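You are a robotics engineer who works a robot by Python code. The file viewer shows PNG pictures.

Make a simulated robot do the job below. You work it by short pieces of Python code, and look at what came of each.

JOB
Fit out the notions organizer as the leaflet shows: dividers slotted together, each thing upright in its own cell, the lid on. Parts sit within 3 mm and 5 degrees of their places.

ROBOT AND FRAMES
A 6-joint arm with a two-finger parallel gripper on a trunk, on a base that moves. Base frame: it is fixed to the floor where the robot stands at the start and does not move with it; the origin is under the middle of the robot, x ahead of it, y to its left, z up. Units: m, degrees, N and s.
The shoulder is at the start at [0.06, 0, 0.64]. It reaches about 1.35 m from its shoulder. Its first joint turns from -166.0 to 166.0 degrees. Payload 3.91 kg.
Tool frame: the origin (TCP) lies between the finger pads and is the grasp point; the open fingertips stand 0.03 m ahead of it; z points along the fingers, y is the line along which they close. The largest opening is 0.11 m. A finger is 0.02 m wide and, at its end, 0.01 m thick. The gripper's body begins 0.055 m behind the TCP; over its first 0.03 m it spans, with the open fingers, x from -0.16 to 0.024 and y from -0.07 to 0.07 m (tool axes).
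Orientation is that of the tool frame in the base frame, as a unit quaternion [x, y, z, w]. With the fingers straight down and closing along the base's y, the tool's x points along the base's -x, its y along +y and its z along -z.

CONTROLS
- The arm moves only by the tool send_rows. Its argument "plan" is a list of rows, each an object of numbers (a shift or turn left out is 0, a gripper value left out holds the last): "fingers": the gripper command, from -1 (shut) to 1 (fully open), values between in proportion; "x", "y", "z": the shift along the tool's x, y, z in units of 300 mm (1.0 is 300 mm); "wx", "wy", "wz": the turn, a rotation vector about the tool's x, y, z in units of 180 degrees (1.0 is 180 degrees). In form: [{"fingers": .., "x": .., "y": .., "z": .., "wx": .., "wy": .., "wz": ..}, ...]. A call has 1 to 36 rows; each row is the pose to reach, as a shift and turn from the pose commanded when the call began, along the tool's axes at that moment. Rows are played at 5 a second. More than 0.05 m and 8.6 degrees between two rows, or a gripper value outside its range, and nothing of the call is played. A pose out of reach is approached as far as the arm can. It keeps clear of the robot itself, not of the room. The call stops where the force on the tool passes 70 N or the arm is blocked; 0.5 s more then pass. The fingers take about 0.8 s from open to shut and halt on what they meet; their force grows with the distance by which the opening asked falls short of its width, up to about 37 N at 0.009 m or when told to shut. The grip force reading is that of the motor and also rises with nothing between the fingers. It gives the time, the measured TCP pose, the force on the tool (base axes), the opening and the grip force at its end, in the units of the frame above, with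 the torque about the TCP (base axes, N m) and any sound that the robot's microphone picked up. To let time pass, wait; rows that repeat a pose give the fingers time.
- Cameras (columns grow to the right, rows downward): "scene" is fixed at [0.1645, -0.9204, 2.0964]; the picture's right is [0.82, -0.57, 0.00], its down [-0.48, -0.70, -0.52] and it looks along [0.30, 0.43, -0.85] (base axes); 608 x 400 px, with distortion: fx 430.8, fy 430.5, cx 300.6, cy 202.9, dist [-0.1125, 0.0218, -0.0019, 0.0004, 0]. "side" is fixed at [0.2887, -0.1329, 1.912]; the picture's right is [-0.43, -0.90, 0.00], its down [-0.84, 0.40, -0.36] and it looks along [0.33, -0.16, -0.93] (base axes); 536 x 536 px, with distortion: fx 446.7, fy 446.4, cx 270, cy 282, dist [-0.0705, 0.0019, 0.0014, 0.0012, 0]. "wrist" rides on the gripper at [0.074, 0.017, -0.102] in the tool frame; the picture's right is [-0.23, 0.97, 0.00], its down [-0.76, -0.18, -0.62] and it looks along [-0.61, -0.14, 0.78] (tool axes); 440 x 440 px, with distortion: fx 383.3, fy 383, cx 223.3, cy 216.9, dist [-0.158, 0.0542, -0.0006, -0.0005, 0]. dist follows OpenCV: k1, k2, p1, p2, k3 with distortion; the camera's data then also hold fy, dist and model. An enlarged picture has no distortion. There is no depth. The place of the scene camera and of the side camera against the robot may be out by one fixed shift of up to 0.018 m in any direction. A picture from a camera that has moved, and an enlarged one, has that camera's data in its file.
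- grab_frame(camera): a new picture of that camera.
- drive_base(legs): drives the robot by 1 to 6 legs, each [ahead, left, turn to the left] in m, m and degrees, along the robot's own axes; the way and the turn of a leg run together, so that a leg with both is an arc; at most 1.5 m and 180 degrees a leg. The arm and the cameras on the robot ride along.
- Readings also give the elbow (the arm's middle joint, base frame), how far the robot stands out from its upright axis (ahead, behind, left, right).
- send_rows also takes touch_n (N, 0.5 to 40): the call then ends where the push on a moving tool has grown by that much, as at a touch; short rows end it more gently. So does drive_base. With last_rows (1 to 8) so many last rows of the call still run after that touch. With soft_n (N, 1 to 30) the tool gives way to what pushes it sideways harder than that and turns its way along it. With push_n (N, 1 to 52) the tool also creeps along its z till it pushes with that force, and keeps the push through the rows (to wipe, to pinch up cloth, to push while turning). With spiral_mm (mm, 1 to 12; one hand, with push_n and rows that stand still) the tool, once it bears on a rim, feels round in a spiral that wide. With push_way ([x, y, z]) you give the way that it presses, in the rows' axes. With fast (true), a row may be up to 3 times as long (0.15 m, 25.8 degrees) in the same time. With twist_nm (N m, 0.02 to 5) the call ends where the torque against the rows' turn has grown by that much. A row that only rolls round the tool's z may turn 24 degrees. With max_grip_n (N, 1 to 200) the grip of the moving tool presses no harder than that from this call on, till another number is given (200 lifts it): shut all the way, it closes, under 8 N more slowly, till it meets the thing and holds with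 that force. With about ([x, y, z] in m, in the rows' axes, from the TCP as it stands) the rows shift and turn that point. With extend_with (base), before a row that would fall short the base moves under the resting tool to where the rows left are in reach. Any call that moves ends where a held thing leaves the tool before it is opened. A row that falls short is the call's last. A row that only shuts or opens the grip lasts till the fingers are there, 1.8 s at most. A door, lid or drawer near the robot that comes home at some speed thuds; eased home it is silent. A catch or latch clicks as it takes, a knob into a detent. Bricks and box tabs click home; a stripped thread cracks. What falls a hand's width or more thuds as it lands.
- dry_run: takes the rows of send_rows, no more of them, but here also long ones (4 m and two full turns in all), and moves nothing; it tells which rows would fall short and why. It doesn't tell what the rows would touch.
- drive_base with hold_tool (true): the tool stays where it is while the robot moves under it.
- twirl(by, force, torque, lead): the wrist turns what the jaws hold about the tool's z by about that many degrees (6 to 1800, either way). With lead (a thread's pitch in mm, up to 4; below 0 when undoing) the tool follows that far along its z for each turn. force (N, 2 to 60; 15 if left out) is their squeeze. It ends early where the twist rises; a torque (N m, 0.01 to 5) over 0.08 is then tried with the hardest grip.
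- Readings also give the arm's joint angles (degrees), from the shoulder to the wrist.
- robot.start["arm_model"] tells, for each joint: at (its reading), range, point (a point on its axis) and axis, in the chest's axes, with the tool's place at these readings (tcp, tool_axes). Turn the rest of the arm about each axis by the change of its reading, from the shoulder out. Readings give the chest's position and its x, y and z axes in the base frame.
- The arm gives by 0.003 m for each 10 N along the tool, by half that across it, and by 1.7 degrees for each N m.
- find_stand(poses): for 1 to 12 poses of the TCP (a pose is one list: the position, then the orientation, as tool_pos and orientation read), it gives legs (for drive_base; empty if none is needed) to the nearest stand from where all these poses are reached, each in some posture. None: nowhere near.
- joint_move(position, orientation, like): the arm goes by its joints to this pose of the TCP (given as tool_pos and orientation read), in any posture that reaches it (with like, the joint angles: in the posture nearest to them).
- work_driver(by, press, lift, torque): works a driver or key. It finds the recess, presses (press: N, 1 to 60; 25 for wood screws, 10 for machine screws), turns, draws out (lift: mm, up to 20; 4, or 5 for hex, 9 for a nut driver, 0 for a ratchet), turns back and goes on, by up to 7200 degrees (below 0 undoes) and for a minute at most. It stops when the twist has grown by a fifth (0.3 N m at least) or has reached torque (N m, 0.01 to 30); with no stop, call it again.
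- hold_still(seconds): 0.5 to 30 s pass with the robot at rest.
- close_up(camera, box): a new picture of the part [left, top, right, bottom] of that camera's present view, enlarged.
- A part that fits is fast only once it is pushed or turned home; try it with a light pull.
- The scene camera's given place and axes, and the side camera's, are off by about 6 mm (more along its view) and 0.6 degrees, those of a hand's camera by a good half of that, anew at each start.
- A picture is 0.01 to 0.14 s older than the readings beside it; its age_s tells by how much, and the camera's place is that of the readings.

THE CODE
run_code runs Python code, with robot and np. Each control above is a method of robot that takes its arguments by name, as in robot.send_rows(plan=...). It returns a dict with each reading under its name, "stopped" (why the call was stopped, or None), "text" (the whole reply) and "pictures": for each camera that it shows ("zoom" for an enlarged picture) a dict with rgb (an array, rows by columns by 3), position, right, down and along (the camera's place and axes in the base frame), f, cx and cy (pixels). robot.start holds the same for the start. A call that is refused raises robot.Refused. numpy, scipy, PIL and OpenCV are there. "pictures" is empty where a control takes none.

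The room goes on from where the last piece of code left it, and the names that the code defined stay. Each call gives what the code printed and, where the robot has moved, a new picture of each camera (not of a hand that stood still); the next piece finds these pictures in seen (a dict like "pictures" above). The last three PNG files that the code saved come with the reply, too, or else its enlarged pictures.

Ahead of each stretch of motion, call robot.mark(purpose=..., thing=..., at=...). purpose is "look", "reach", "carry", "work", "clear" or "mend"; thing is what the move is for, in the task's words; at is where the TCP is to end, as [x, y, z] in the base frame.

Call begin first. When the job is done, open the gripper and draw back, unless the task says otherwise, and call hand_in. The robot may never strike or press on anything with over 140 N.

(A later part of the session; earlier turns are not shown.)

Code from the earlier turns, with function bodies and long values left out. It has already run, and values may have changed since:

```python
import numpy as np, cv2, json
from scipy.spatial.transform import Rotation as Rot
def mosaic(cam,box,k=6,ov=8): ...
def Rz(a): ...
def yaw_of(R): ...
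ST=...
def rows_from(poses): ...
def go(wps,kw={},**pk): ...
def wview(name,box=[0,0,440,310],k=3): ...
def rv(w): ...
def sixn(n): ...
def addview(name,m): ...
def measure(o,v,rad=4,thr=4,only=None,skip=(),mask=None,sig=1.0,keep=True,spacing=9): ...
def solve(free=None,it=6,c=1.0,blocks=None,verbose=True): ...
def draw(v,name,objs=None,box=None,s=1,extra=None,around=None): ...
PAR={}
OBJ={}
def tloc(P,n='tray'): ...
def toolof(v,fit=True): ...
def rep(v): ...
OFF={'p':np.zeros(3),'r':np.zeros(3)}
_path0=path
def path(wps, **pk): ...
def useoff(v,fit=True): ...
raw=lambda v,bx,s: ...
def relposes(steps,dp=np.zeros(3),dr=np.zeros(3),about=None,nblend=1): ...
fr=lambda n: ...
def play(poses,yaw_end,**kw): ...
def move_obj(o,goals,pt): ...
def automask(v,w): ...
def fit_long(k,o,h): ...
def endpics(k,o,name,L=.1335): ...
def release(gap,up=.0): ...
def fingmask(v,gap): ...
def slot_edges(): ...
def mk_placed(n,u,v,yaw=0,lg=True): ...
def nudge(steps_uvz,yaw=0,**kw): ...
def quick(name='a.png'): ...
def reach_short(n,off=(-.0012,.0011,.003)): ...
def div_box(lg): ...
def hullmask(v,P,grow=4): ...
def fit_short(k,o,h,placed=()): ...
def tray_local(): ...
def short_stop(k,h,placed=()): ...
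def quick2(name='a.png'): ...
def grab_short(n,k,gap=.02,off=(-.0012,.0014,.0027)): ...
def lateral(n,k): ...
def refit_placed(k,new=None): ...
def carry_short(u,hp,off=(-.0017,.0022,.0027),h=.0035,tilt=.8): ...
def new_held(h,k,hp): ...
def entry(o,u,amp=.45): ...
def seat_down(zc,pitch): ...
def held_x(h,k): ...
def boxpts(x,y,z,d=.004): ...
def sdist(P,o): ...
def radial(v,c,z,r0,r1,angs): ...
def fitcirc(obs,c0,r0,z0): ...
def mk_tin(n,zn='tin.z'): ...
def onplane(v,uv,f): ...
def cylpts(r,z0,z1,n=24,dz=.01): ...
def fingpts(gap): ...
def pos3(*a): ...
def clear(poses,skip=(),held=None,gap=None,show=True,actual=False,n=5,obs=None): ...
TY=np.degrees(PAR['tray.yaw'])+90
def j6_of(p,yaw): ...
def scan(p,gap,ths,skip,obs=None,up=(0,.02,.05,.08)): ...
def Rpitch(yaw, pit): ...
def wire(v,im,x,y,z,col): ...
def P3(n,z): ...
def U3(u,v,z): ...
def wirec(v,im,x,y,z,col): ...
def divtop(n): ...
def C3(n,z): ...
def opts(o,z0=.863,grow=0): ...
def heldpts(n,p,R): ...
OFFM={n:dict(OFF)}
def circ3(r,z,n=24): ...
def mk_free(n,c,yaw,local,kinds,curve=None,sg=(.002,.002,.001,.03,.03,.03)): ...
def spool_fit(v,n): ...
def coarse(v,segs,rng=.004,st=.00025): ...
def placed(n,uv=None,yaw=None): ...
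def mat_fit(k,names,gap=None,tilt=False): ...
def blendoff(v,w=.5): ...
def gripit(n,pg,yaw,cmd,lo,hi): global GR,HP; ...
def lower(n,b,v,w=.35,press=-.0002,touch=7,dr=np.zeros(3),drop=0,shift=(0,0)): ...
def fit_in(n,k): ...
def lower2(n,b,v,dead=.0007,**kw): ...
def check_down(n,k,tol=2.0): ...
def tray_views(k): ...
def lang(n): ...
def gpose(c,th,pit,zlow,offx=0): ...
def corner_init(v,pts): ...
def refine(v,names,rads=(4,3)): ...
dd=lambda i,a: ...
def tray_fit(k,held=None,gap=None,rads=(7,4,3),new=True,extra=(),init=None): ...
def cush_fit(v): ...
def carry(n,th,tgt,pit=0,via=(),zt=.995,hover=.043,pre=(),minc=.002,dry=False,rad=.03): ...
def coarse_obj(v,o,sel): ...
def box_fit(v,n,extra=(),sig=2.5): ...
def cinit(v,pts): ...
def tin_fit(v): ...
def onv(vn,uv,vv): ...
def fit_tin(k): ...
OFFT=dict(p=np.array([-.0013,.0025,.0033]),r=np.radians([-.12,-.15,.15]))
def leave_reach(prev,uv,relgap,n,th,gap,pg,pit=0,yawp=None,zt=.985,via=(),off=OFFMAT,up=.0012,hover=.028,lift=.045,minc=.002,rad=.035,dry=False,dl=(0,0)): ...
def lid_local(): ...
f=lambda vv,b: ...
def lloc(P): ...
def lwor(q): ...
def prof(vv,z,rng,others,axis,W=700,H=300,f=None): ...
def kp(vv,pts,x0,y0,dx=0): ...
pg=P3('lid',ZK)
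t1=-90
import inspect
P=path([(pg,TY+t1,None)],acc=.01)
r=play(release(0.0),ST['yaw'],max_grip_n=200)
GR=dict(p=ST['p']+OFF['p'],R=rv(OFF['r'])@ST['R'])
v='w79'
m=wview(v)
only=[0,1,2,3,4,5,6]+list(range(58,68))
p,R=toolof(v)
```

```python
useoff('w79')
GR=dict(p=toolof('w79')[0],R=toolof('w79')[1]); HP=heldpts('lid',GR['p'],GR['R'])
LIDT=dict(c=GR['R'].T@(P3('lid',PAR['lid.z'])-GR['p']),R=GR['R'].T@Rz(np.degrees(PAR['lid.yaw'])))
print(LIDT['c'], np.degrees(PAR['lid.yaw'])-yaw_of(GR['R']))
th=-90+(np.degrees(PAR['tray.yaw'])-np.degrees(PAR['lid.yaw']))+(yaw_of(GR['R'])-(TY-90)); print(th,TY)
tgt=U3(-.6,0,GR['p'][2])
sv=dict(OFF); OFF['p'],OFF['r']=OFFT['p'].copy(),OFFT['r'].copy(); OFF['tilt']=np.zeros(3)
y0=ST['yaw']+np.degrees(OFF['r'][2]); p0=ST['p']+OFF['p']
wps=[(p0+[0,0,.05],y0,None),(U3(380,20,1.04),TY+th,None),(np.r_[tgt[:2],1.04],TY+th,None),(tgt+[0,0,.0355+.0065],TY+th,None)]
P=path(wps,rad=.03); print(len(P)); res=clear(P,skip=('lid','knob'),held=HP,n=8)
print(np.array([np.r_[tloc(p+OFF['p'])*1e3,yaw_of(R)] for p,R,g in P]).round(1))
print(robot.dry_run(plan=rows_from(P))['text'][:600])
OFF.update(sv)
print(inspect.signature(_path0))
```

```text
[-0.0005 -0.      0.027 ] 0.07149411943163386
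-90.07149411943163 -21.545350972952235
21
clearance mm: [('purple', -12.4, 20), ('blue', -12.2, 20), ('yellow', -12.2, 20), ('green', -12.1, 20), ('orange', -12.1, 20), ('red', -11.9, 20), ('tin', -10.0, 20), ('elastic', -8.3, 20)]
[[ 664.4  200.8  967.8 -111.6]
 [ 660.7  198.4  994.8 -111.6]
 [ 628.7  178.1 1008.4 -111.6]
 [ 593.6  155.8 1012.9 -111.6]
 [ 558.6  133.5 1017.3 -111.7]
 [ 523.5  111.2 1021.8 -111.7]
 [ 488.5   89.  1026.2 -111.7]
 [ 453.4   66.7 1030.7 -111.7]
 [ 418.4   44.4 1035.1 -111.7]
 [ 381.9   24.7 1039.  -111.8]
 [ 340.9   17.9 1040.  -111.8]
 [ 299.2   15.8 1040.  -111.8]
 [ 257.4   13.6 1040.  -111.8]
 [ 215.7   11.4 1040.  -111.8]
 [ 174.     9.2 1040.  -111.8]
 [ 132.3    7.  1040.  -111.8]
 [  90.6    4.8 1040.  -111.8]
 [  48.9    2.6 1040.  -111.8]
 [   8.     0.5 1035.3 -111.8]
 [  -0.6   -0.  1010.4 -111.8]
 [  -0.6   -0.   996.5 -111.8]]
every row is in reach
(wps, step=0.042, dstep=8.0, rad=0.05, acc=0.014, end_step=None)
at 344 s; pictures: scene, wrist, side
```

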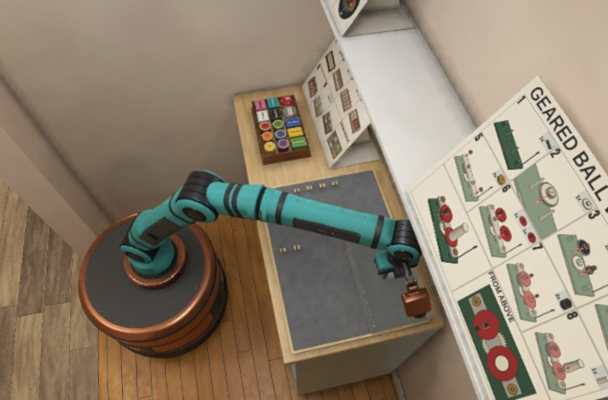

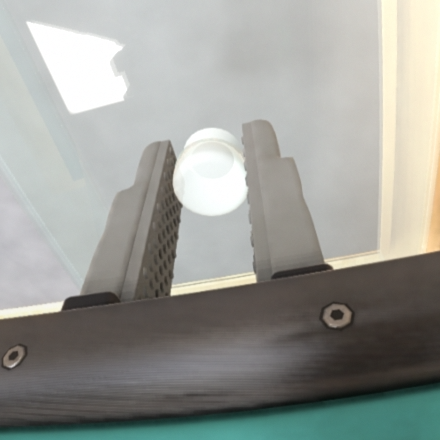

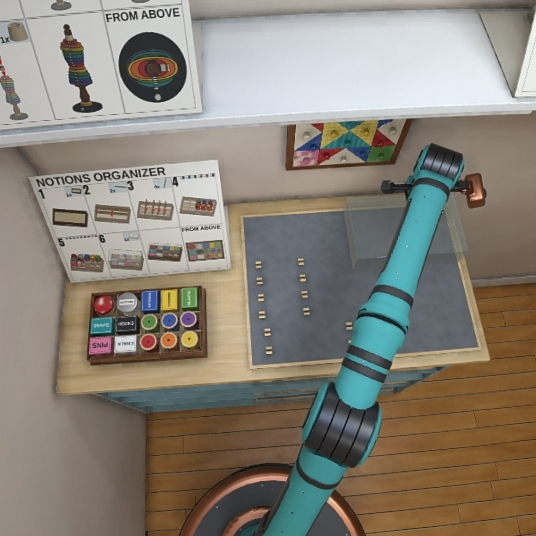

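```python
OFF['p'],OFF['r']=OFFT['p'].copy(),OFFT['r'].copy(); OFF['tilt']=np.zeros(3)
y0=ST['yaw']+np.degrees(OFF['r'][2]); p0=ST['p']+OFF['p']
wps=[(p0+[0,0,.05],y0,None),(U3(380,20,1.04),TY+th,None),(np.r_[tgt[:2],1.045],TY+th,None),(tgt+[0,0,.061],TY+th,None)]
P=path(wps,rad=.025,acc=.011); print(len(P)); res=clear(P,skip=('lid','knob'),held=HP,n=12)
assert res[0][1][0]>.003
robot.mark(purpose='carry',thing='lid',at=[float(x) for x in tgt])
r=go(wps,rad=.025,acc=.011)
print(r['text'])
```

```text
22
clearance mm: [('purple', 6.6, 21), ('blue', 6.7, 21), ('yellow', 6.7, 21), ('green', 6.9, 21), ('orange', 6.9, 21), ('red', 7.0, 21), ('tin', 9.0, 21), ('elastic', 10.7, 21), ('beeswax', 10.8, 21), ('needles', 11.0, 21), ('hooks', 11.3, 21), ('chalk', 11.4, 21)]
t 350.1 pos [ 0.6992 -0.0005  1.0166] yaw -111.60 tilt [-0.19 -0.13] cmd-meas mm [ 2.6 -0.8 -4.4] F [0.0, -0.4, -4.1] T [-0.02, -0.02, 0.01] gap 0.0249 36.7 stop None
    joint angles: [0.0, 3.9, 0.0, 91.4, -0.1, 84.6, 111.6] | joints allow a turn about the tool's z of: [60.0, -280.0]
time_s: 350.1
tool_pos: [0.6992, -0.0005, 1.0166]
orientation: [0.827, 0.562, -0.002, 0.0]
contact_force: [0.0, -0.4, -4.1]
ft_torque: [-0.02, -0.02, 0.01]
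finger_gap: 0.0249
grasp_force: 36.7
joint angles: [0.0, 3.9, 0.0, 91.4, -0.1, 84.6, 111.6]
elbow: [0.15, 0.0011, 1.229]
joints allow a turn about the tool's z of: [60.0, -280.0]
robot x, y, heading: [0.0021, -0.0015, -0.4]
stands out: [0.767, 0.305, 0.305, 0.305]
chest position: [0.0618, -0.0011, 0.6392]
chest axes: [[1.0, 0.0, -0.0036], [0.0, 1.0, 0.0], [0.0036, 0.0, 1.0]]
at 350 s; pictures: scene, wrist, side
```

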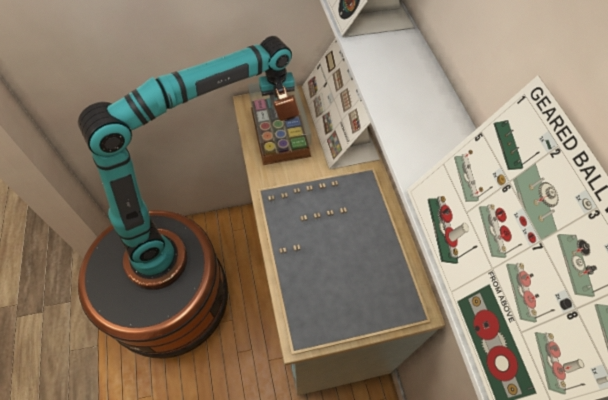

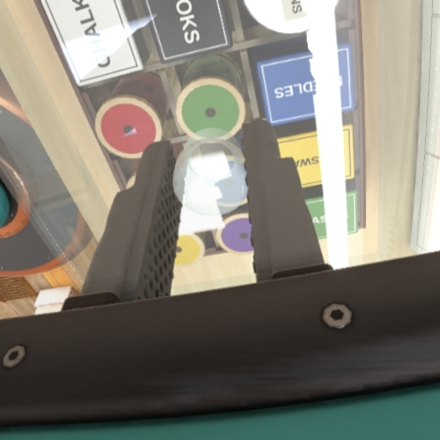

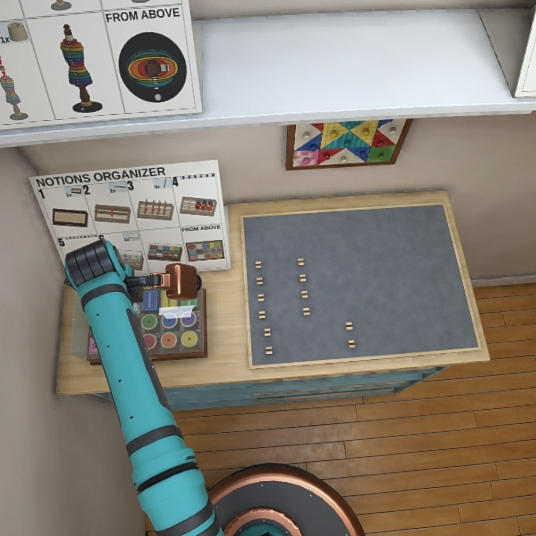

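```python
def lid_views(k): addview('s%d'%k,mosaic('side',[60,262,216,372],6)); addview('c%d'%k,mosaic('scene',[238,78,338,168],6))
lid_views(80)
v='w80'; m=wview(v); addview(v,m); fingmask(v,.0262)
pa=ST['p']+OFF['p']; Ra=rv(OFF['r'])@ST['R']
c0=pa+Ra@LIDT['c']; print(tloc(c0))
mk_free('L80',c0,np.degrees(PAR['tray.yaw']),lid_local(),OBJ['lid']['kinds'],sg=(.003,.003,.002,.02,.02,.02))
draw('s80','a.png',objs=['L80']); draw('c80','b.png',objs=['L80'],s=1.6); draw('w80','c.png',objs=['L80','grid','rim'])
print(OBJ['lid']['kinds'])
```

```text
w80 cam in tool [ 0.0747  0.0178 -0.1011] [-27.4227 -34.3803  98.7682]
[-0.0001 -0.      0.9884]
[0, 0, 0, 0, 0, 0, 0, 0, 0, 0, 0, 0]
at 350 s; pictures: a.png, b.png, c.png
```

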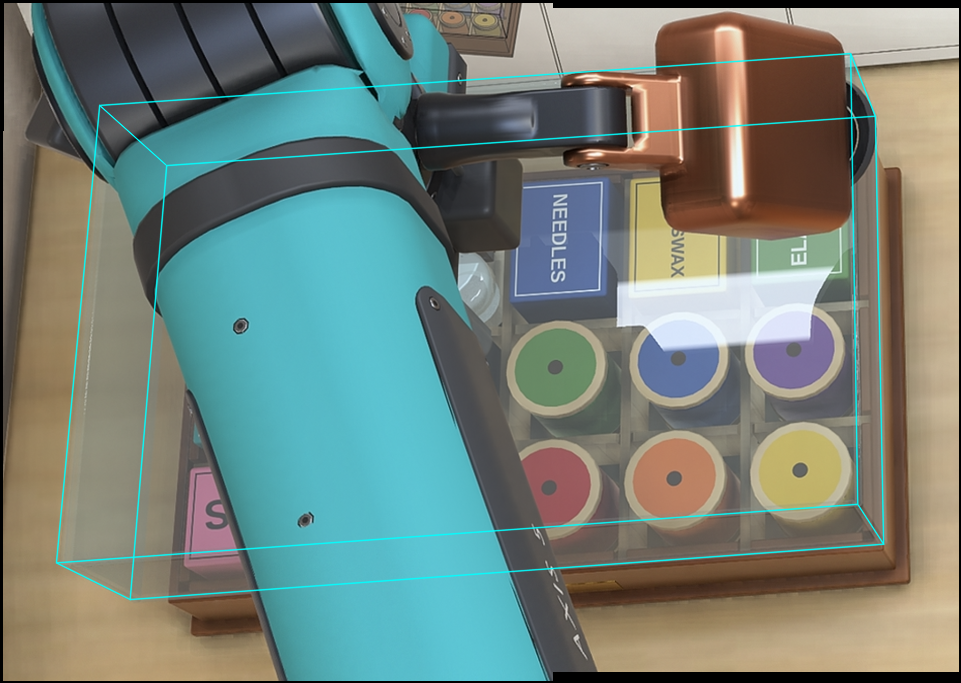

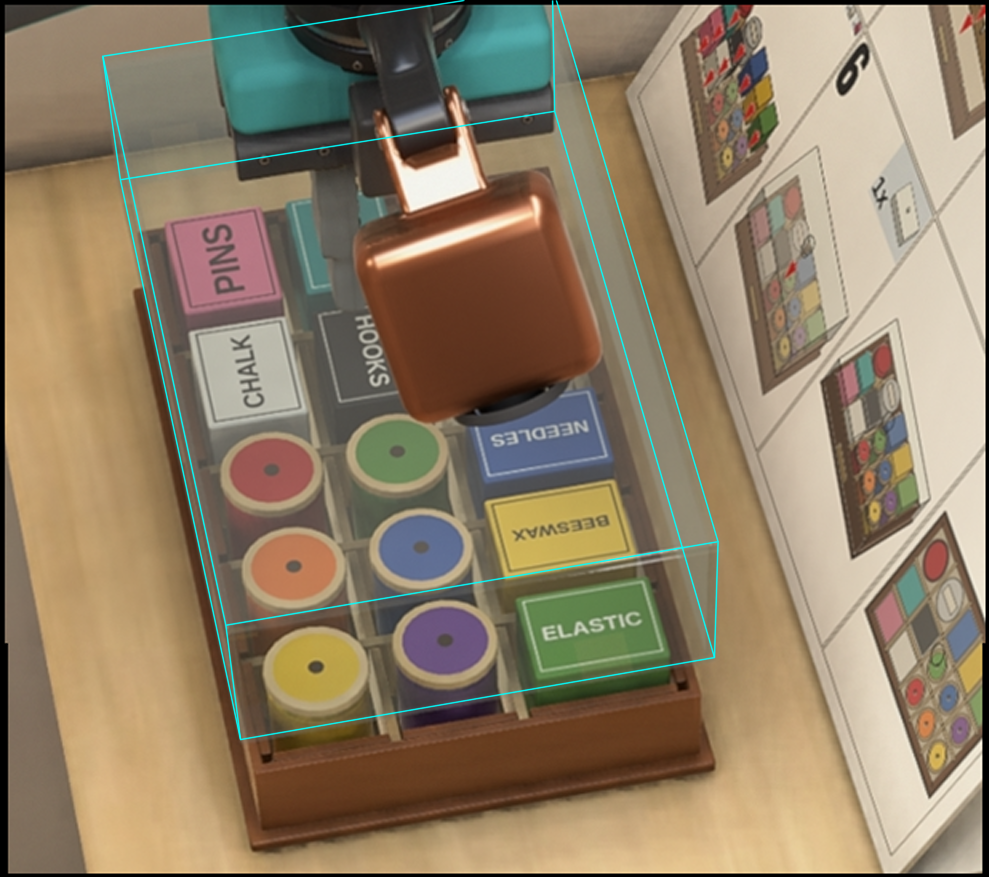

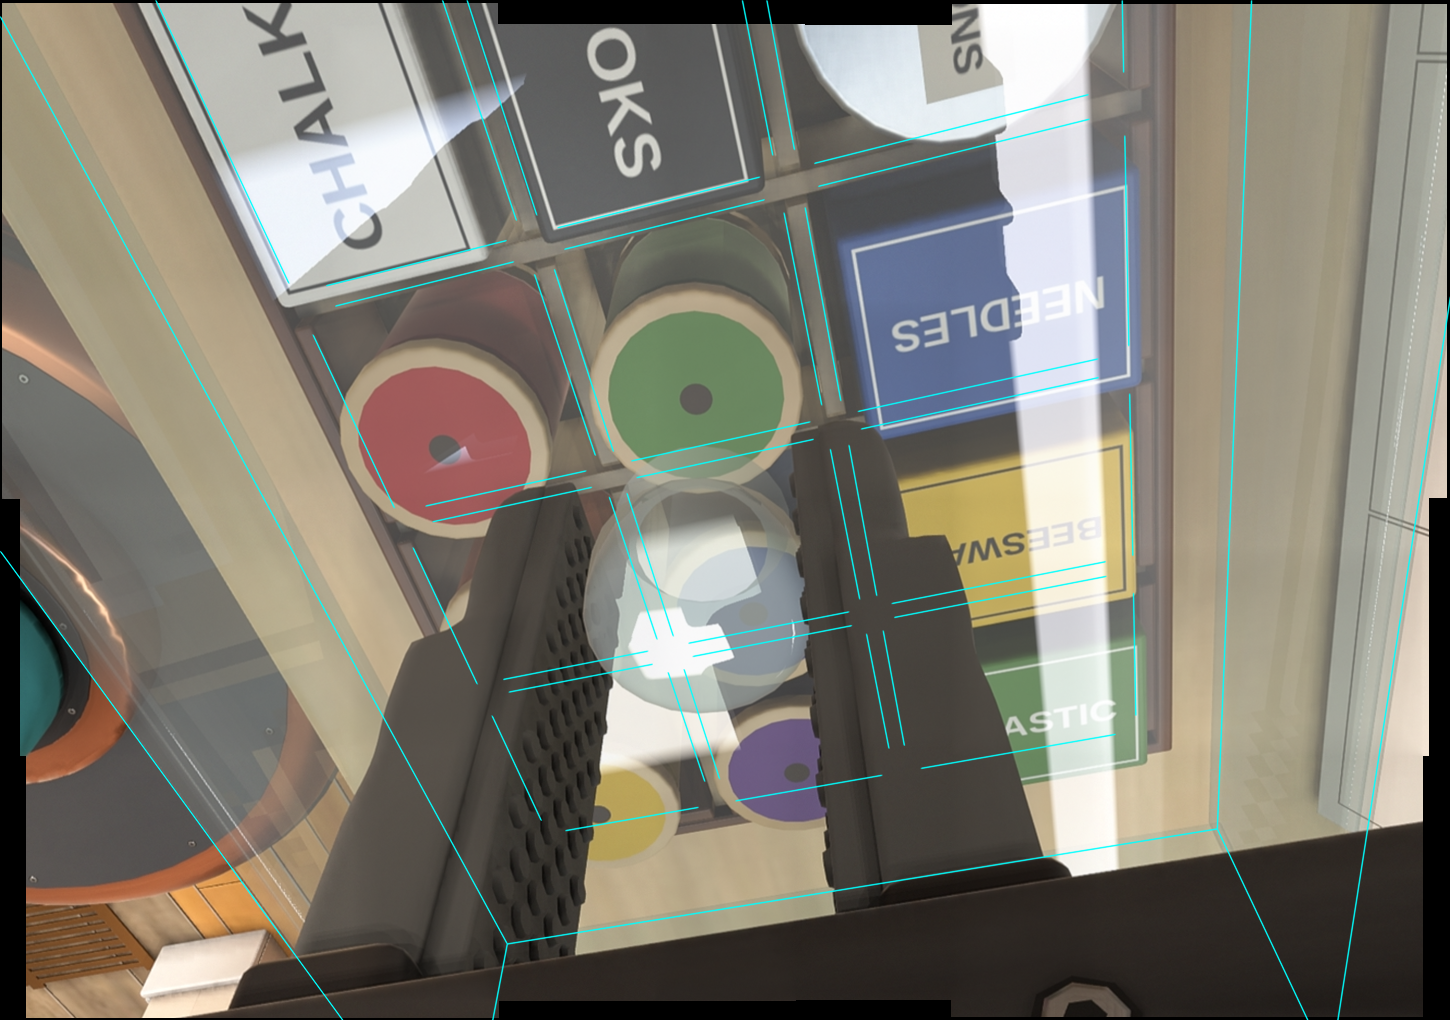

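```python
print(list(OBJ.keys())[-70:])
def lid_fit(k,rads=(4,3,2),so=(3,8,4,5),co=(3,8,4,5,10,2)):
    n='L%d'%k
    for rad in rads:
        measure(n,'s%d'%k,rad=rad,thr=.8,only=list(so)); measure(n,'c%d'%k,rad=rad,thr=.8,only=list(co))
        solve(free=sixn(n+'f'),verbose=False)
    lid_rep(n)
def lid_rep(n):
    p,R=OBJ[n]['pose'](); S=OBJ[n]['fn']()
    Rt=Rz(np.degrees(PAR['tray.yaw'])).T@R
    print(n,'top centre',(tloc(p)*1e3).round(2),'rot (tray axes) deg',Rot.from_matrix(Rt).as_rotvec(degrees=True).round(2))
    B=tloc(S[4:8,0])*1e3; print(' bottom corners FL,FR,BR,BL err',(B[:,:2]-lid_local()[4:8,0,:2]*1e3).round(2).tolist(),'z',B[:,2].round(1),'centre',B.mean(0).round(2))
lid_fit(80)
draw('s80','a.png',objs=['L80'],s=1.5); draw('c80','b.png',objs=['L80'],s=2)
```

```text
['S1', 'S2', 'S3', 'S4', 'tray', 'fingw1', 'fingw2', 'L2@w4', 'L2b@w5', 'L2b@w6', 'L2b@w7', 'L1@w10', 'L2t', 'L1@w11', 'L1@w12', 'L1@w13', 'L1t', 'S1@w15', 'S1@w16', 'S1@w17', 'S1@w18', 'S1t', 'S2@w20', 'S2t', 'S3@w22', 'S3@w23', 'S3t', 'S4@w25', 'S4@w26', 'tin', 'S4t', 'grid', 'blue@w28', 'blue@w29', 'purple@w31', 'purple@w32', 'green@w34', 'green@w35', 'yellow@w37', 'yellow@w38', 'orange@w40', 'orange@w41', 'red@w43', 'red@w44', 'cushion@w45', 'cushion@w46', 'rim', 'cushion@w47', 'cushionT', 'elastic@w49', 'elastic@w50', 'needles@w52', 'needles@w53', 'beeswax@w55', 'beeswax@w56', 'tin@w58', 'tin@w59', 'chalk@w63', 'chalk@w64', 'pins@w66', 'pins@w67', 'snaps@w69', 'snaps@w70', 'hooks@w72', 'hooks@w73', 'red@w76', 'red@w77', 'lid', 'knob', 'L80']
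L80 top centre [  1.12  -0.46 987.68] rot (tray axes) deg [-0.16  0.22  0.22]
 bottom corners FL,FR,BR,BL err [[1.21, -1.17], [1.21, -0.1], [0.55, -0.11], [0.55, -1.17]] z [924.  923.  922.5 923.6] centre [  0.88  -0.64 923.26]
at 350 s; pictures: a.png, b.png
```

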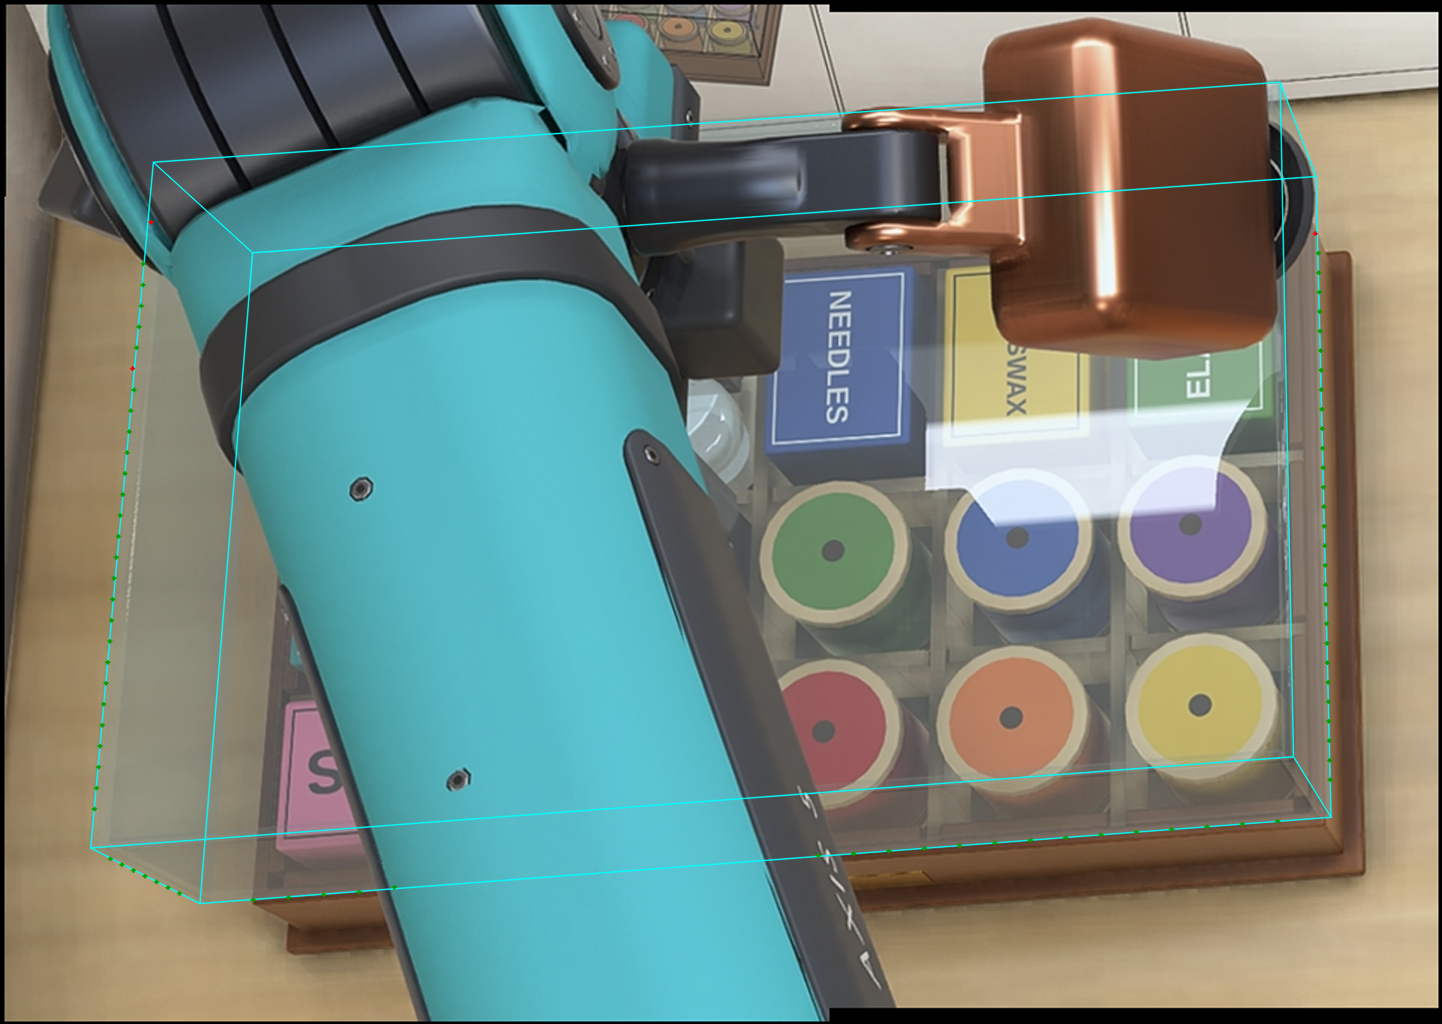

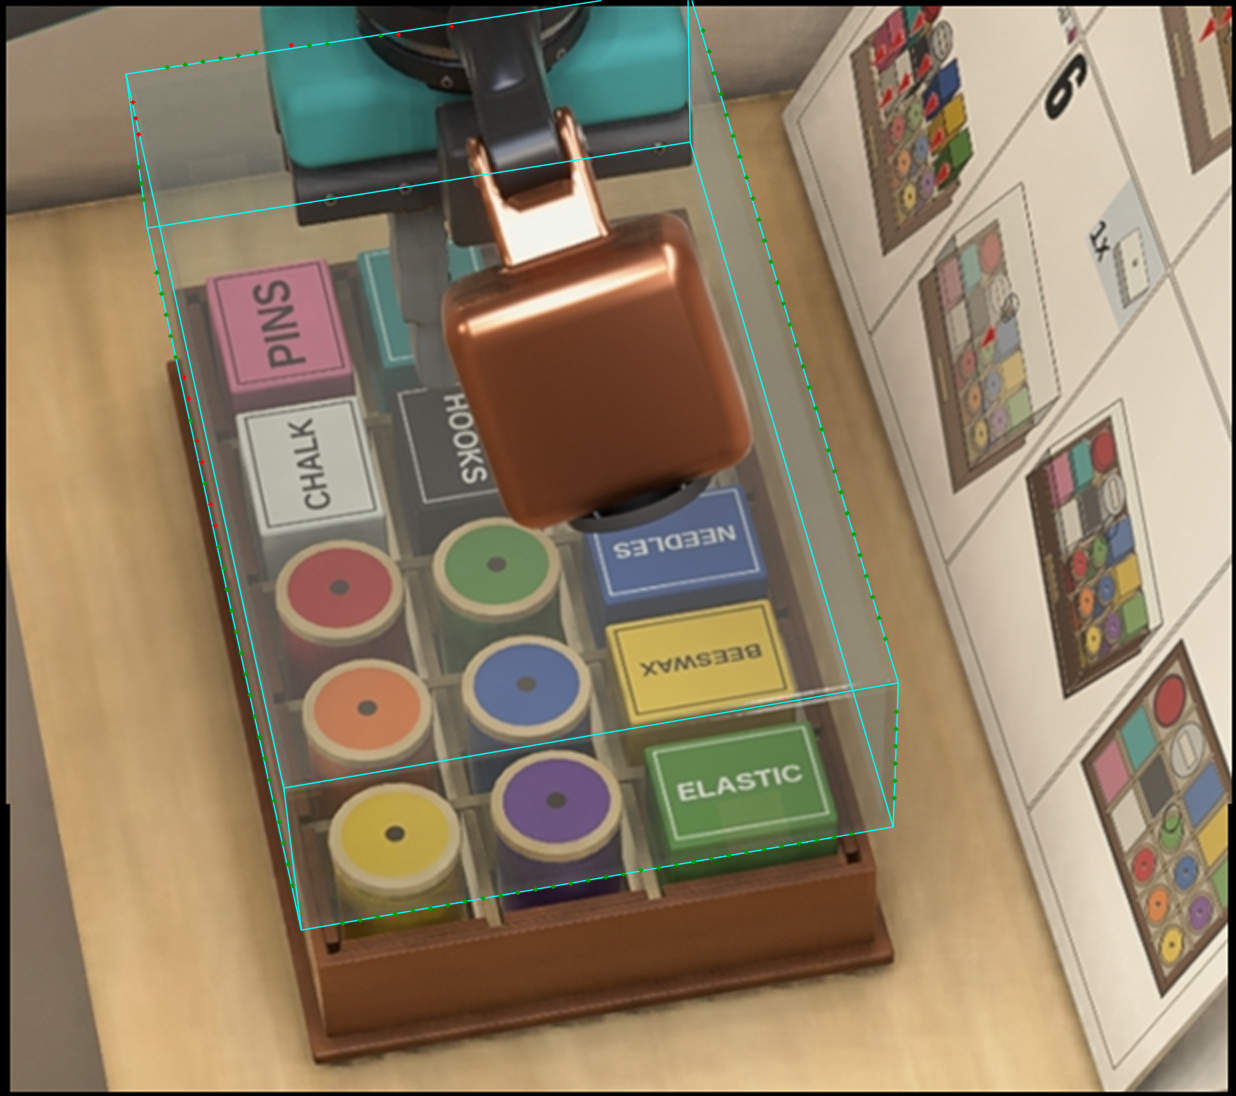

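```python
def thing_fit(v,names=('red','green','needles','beeswax','chalk','hooks','purple','elastic')):
    for rad in(8,4,3):
        for n in names: measure(n,v,rad=rad,thr=3)
        solve(free=[v+'_%d'%j for j in(0,1,2,5)],verbose=False)
    rep(v); p,R=toolof(v); c=p+R@LIDT['c']; Rl=R@LIDT['R']; Rt=Rz(np.degrees(PAR['tray.yaw'])).T@Rl
    print(' lid by wrist: top',(tloc(c)*1e3).round(2),'rot',Rot.from_matrix(Rt).as_rotvec(degrees=True).round(2),'bottom',(tloc(c+Rl@[0,0,-.0644])*1e3).round(2))
thing_fit('w80')
draw('w80','a.png',objs=['red','green','needles','beeswax','chalk','hooks','purple','elastic','L80'])
```

```text
w80 tool [0.7    0.0009 1.0154] yaw -111.50 tilt [-0.06 -0.1 ] | act-cmd [-1.84  2.21  3.28] [-0.22 -0.09  0.27] | read-act [-0.8 -1.4  1.2] [-0.03  0.13 -0.1 ] | fit [-0.34  0.85 -0.12  0.    0.    0.02]
 lid by wrist: top [  0.47  -0.41 988.4 ] rot [-0.02  0.    0.12] bottom [  0.47  -0.44 924.  ]
at 350 s; pictures: a.png
```

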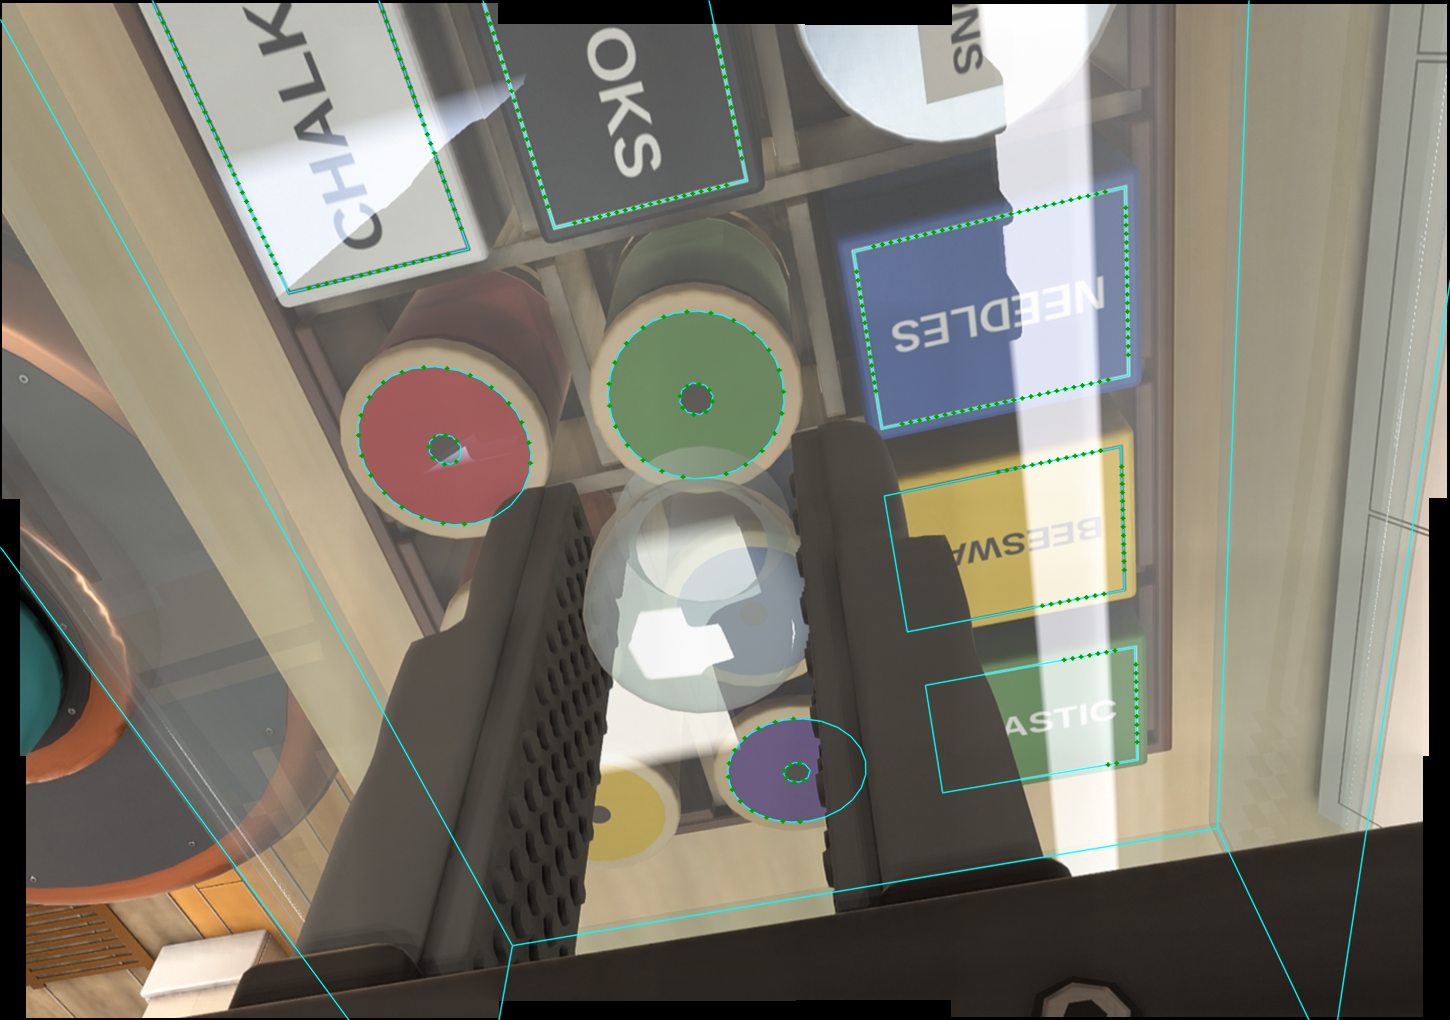

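```python
useoff('w80')
Rt0=Rz(np.degrees(PAR['tray.yaw']))
def lidmove(steps,du=0,dv=0,rot=(0,0,0),nblend=2,**kw):
    P=relposes(steps,Rt0@np.array([du,dv,0])*1e-3,Rt0@np.radians(rot),np.array([0,0,-.0915]),nblend)
    return play(P,ST['yaw']+rot[2],**kw)
r=lidmove([.007,.008,.0045,.002],-.7,.55,(.08,-.1,-.18))
def lid_look(k):
    lid_views(k); v='w%d'%k; m=wview(v); addview(v,m); fingmask(v,.0262); thing_fit(v)
    p,R=toolof(v); mk_free('L%d'%k,p+R@LIDT['c'],np.degrees(PAR['tray.yaw']),lid_local(),OBJ['lid']['kinds'],sg=(.003,.003,.002,.02,.02,.02)); lid_fit(k)
    draw('s%d'%k,'a.png',objs=['L%d'%k],s=1.5); draw('c%d'%k,'b.png',objs=['L%d'%k],s=2)
lid_look(81)
```

```text
t 351.3 pos [0.7008 0.0001 0.9935] yaw -111.60 tilt [-0.19 -0.13] cmd-meas mm [ 1.8 -0.7 -2.8] F [0.1, 0.1, -4.1] T [0.0, 0.0, 0.04] gap 0.0249 37.3 stop None
    joint angles: [-0.2, 4.0, 0.0, 93.5, -0.1, 82.3, 111.8] | joints allow a turn about the tool's z of: [60.0, -280.0]
w81 cam in tool [ 0.0744  0.0161 -0.1026] [-27.3645 -34.4038  98.7617]
w81 tool [0.7008 0.0023 0.9941] yaw -111.52 tilt [-0.1  -0.06] | act-cmd [-1.73  2.88  3.41] [-0.06 -0.01  0.43] | read-act [-0.  -2.2 -0.6] [-0.07  0.09 -0.08] | fit [ 0.66  1.08  0.13  0.    0.   -0.18]
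 lid by wrist: top [ -1.06  -0.15 967.03] rot [-0.07  0.03  0.1 ] bottom [ -1.1   -0.23 902.63]
L81 top centre [ -0.38  -0.35 966.36] rot (tray axes) deg [-0.22  0.23  0.24]
 bottom corners FL,FR,BR,BL err [[-0.28, -1.18], [-0.28, -0.01], [-1.0, -0.01], [-1.0, -1.18]] z [902.9 901.7 901.  902.2] centre [ -0.64  -0.6  901.94]
at 351 s; pictures: scene, wrist, side, a.png, b.png
```

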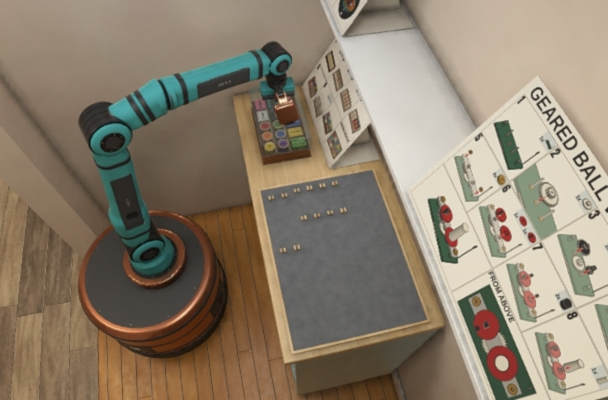

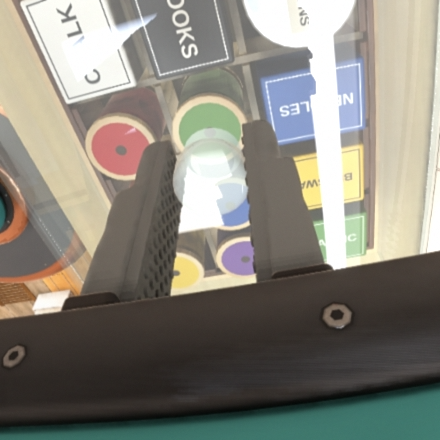

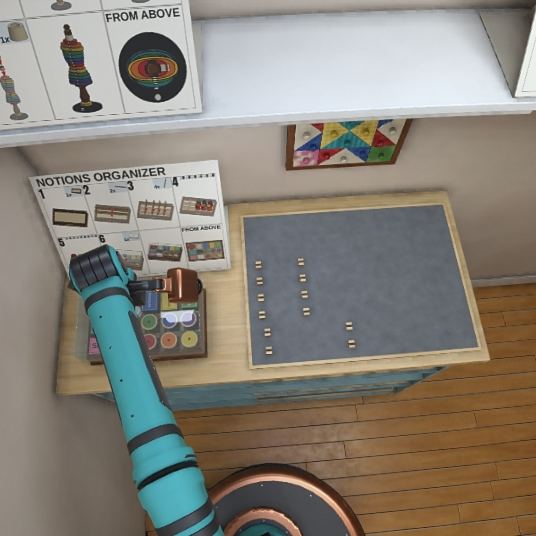

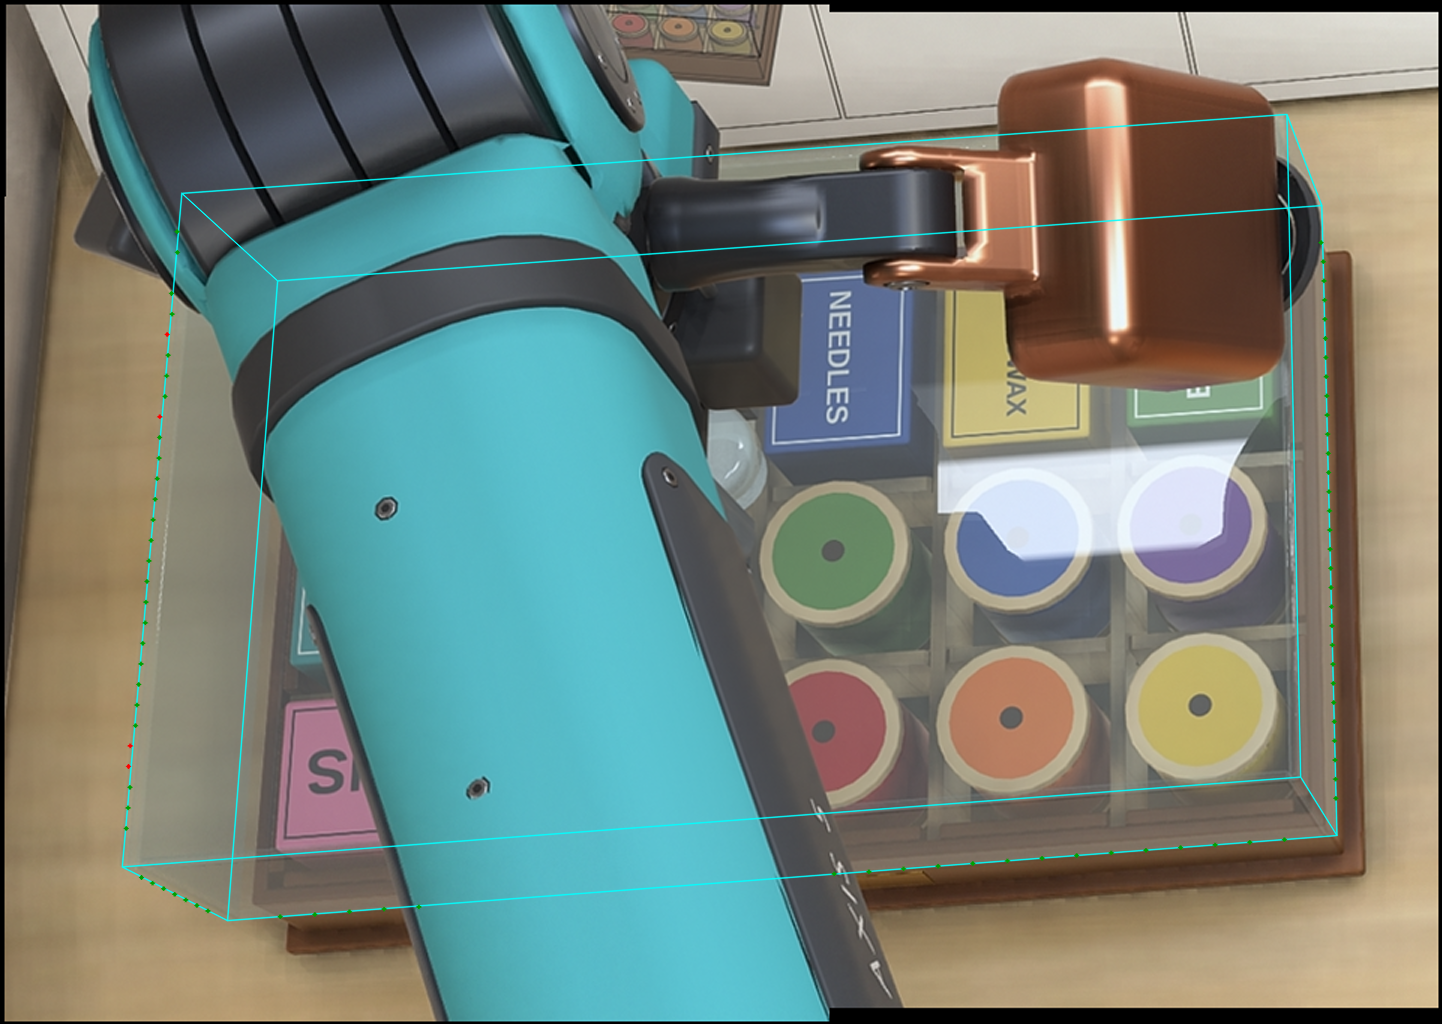

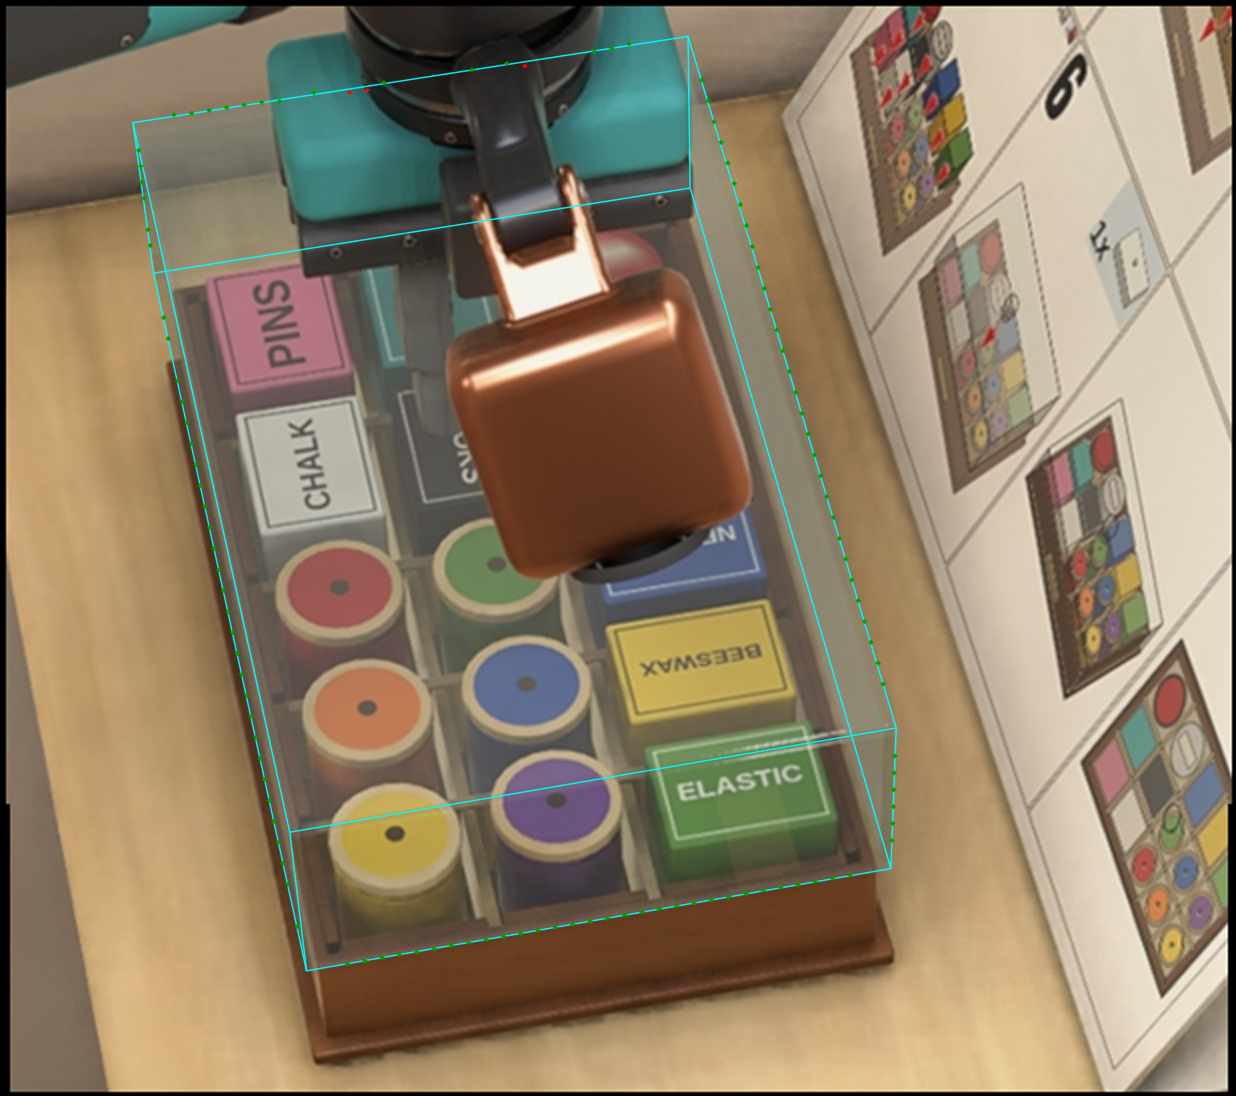

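```python
useoff('w81')
r=lidmove([.001,.001],.75,.5,(.1,-.1,-.2),nblend=1)
lid_look(82)
```

```text
t 352.2 pos [ 0.701  -0.001   0.9917] yaw -112.02 tilt [ 0.29 -0.22] cmd-meas mm [ 1.7 -0.3 -3. ] F [0.2, 0.2, -3.4] T [0.07, -0.01, -0.02] gap 0.0249 37.2 stop None
    joint angles: [-0.1, 3.9, 0.0, 93.9, -0.3, 81.8, 112.2] | joints allow a turn about the tool's z of: [60.0, -280.0]
w82 cam in tool [ 0.0762  0.0164 -0.101 ] [-27.4275 -34.6134  98.7813]
w82 tool [0.7004 0.0009 0.992 ] yaw -112.02 tilt [ 0.24 -0.27] | act-cmd [-2.3   2.2   3.37] [-0.14 -0.3   0.13] | read-act [ 0.6 -1.9 -0.3] [ 0.05 -0.04  0.  ] | fit [-0.67 -0.58  1.21  0.    0.   -0.34]
 lid by wrist: top [  0.4    0.08 964.99] rot [ 0.32 -0.04 -0.4 ] bottom [  0.44   0.44 900.59]
L82 top centre [  1.11  -0.17 964.51] rot (tray axes) deg [ 0.24  0.41 -0.26]
 bottom corners FL,FR,BR,BL err [[0.25, 0.76], [0.24, -0.54], [1.05, -0.54], [1.06, 0.75]] z [900.7 898.7 899.5 901.5] centre [  0.65   0.11 900.1 ]
at 352 s; pictures: scene, wrist, side, a.png, b.png
```

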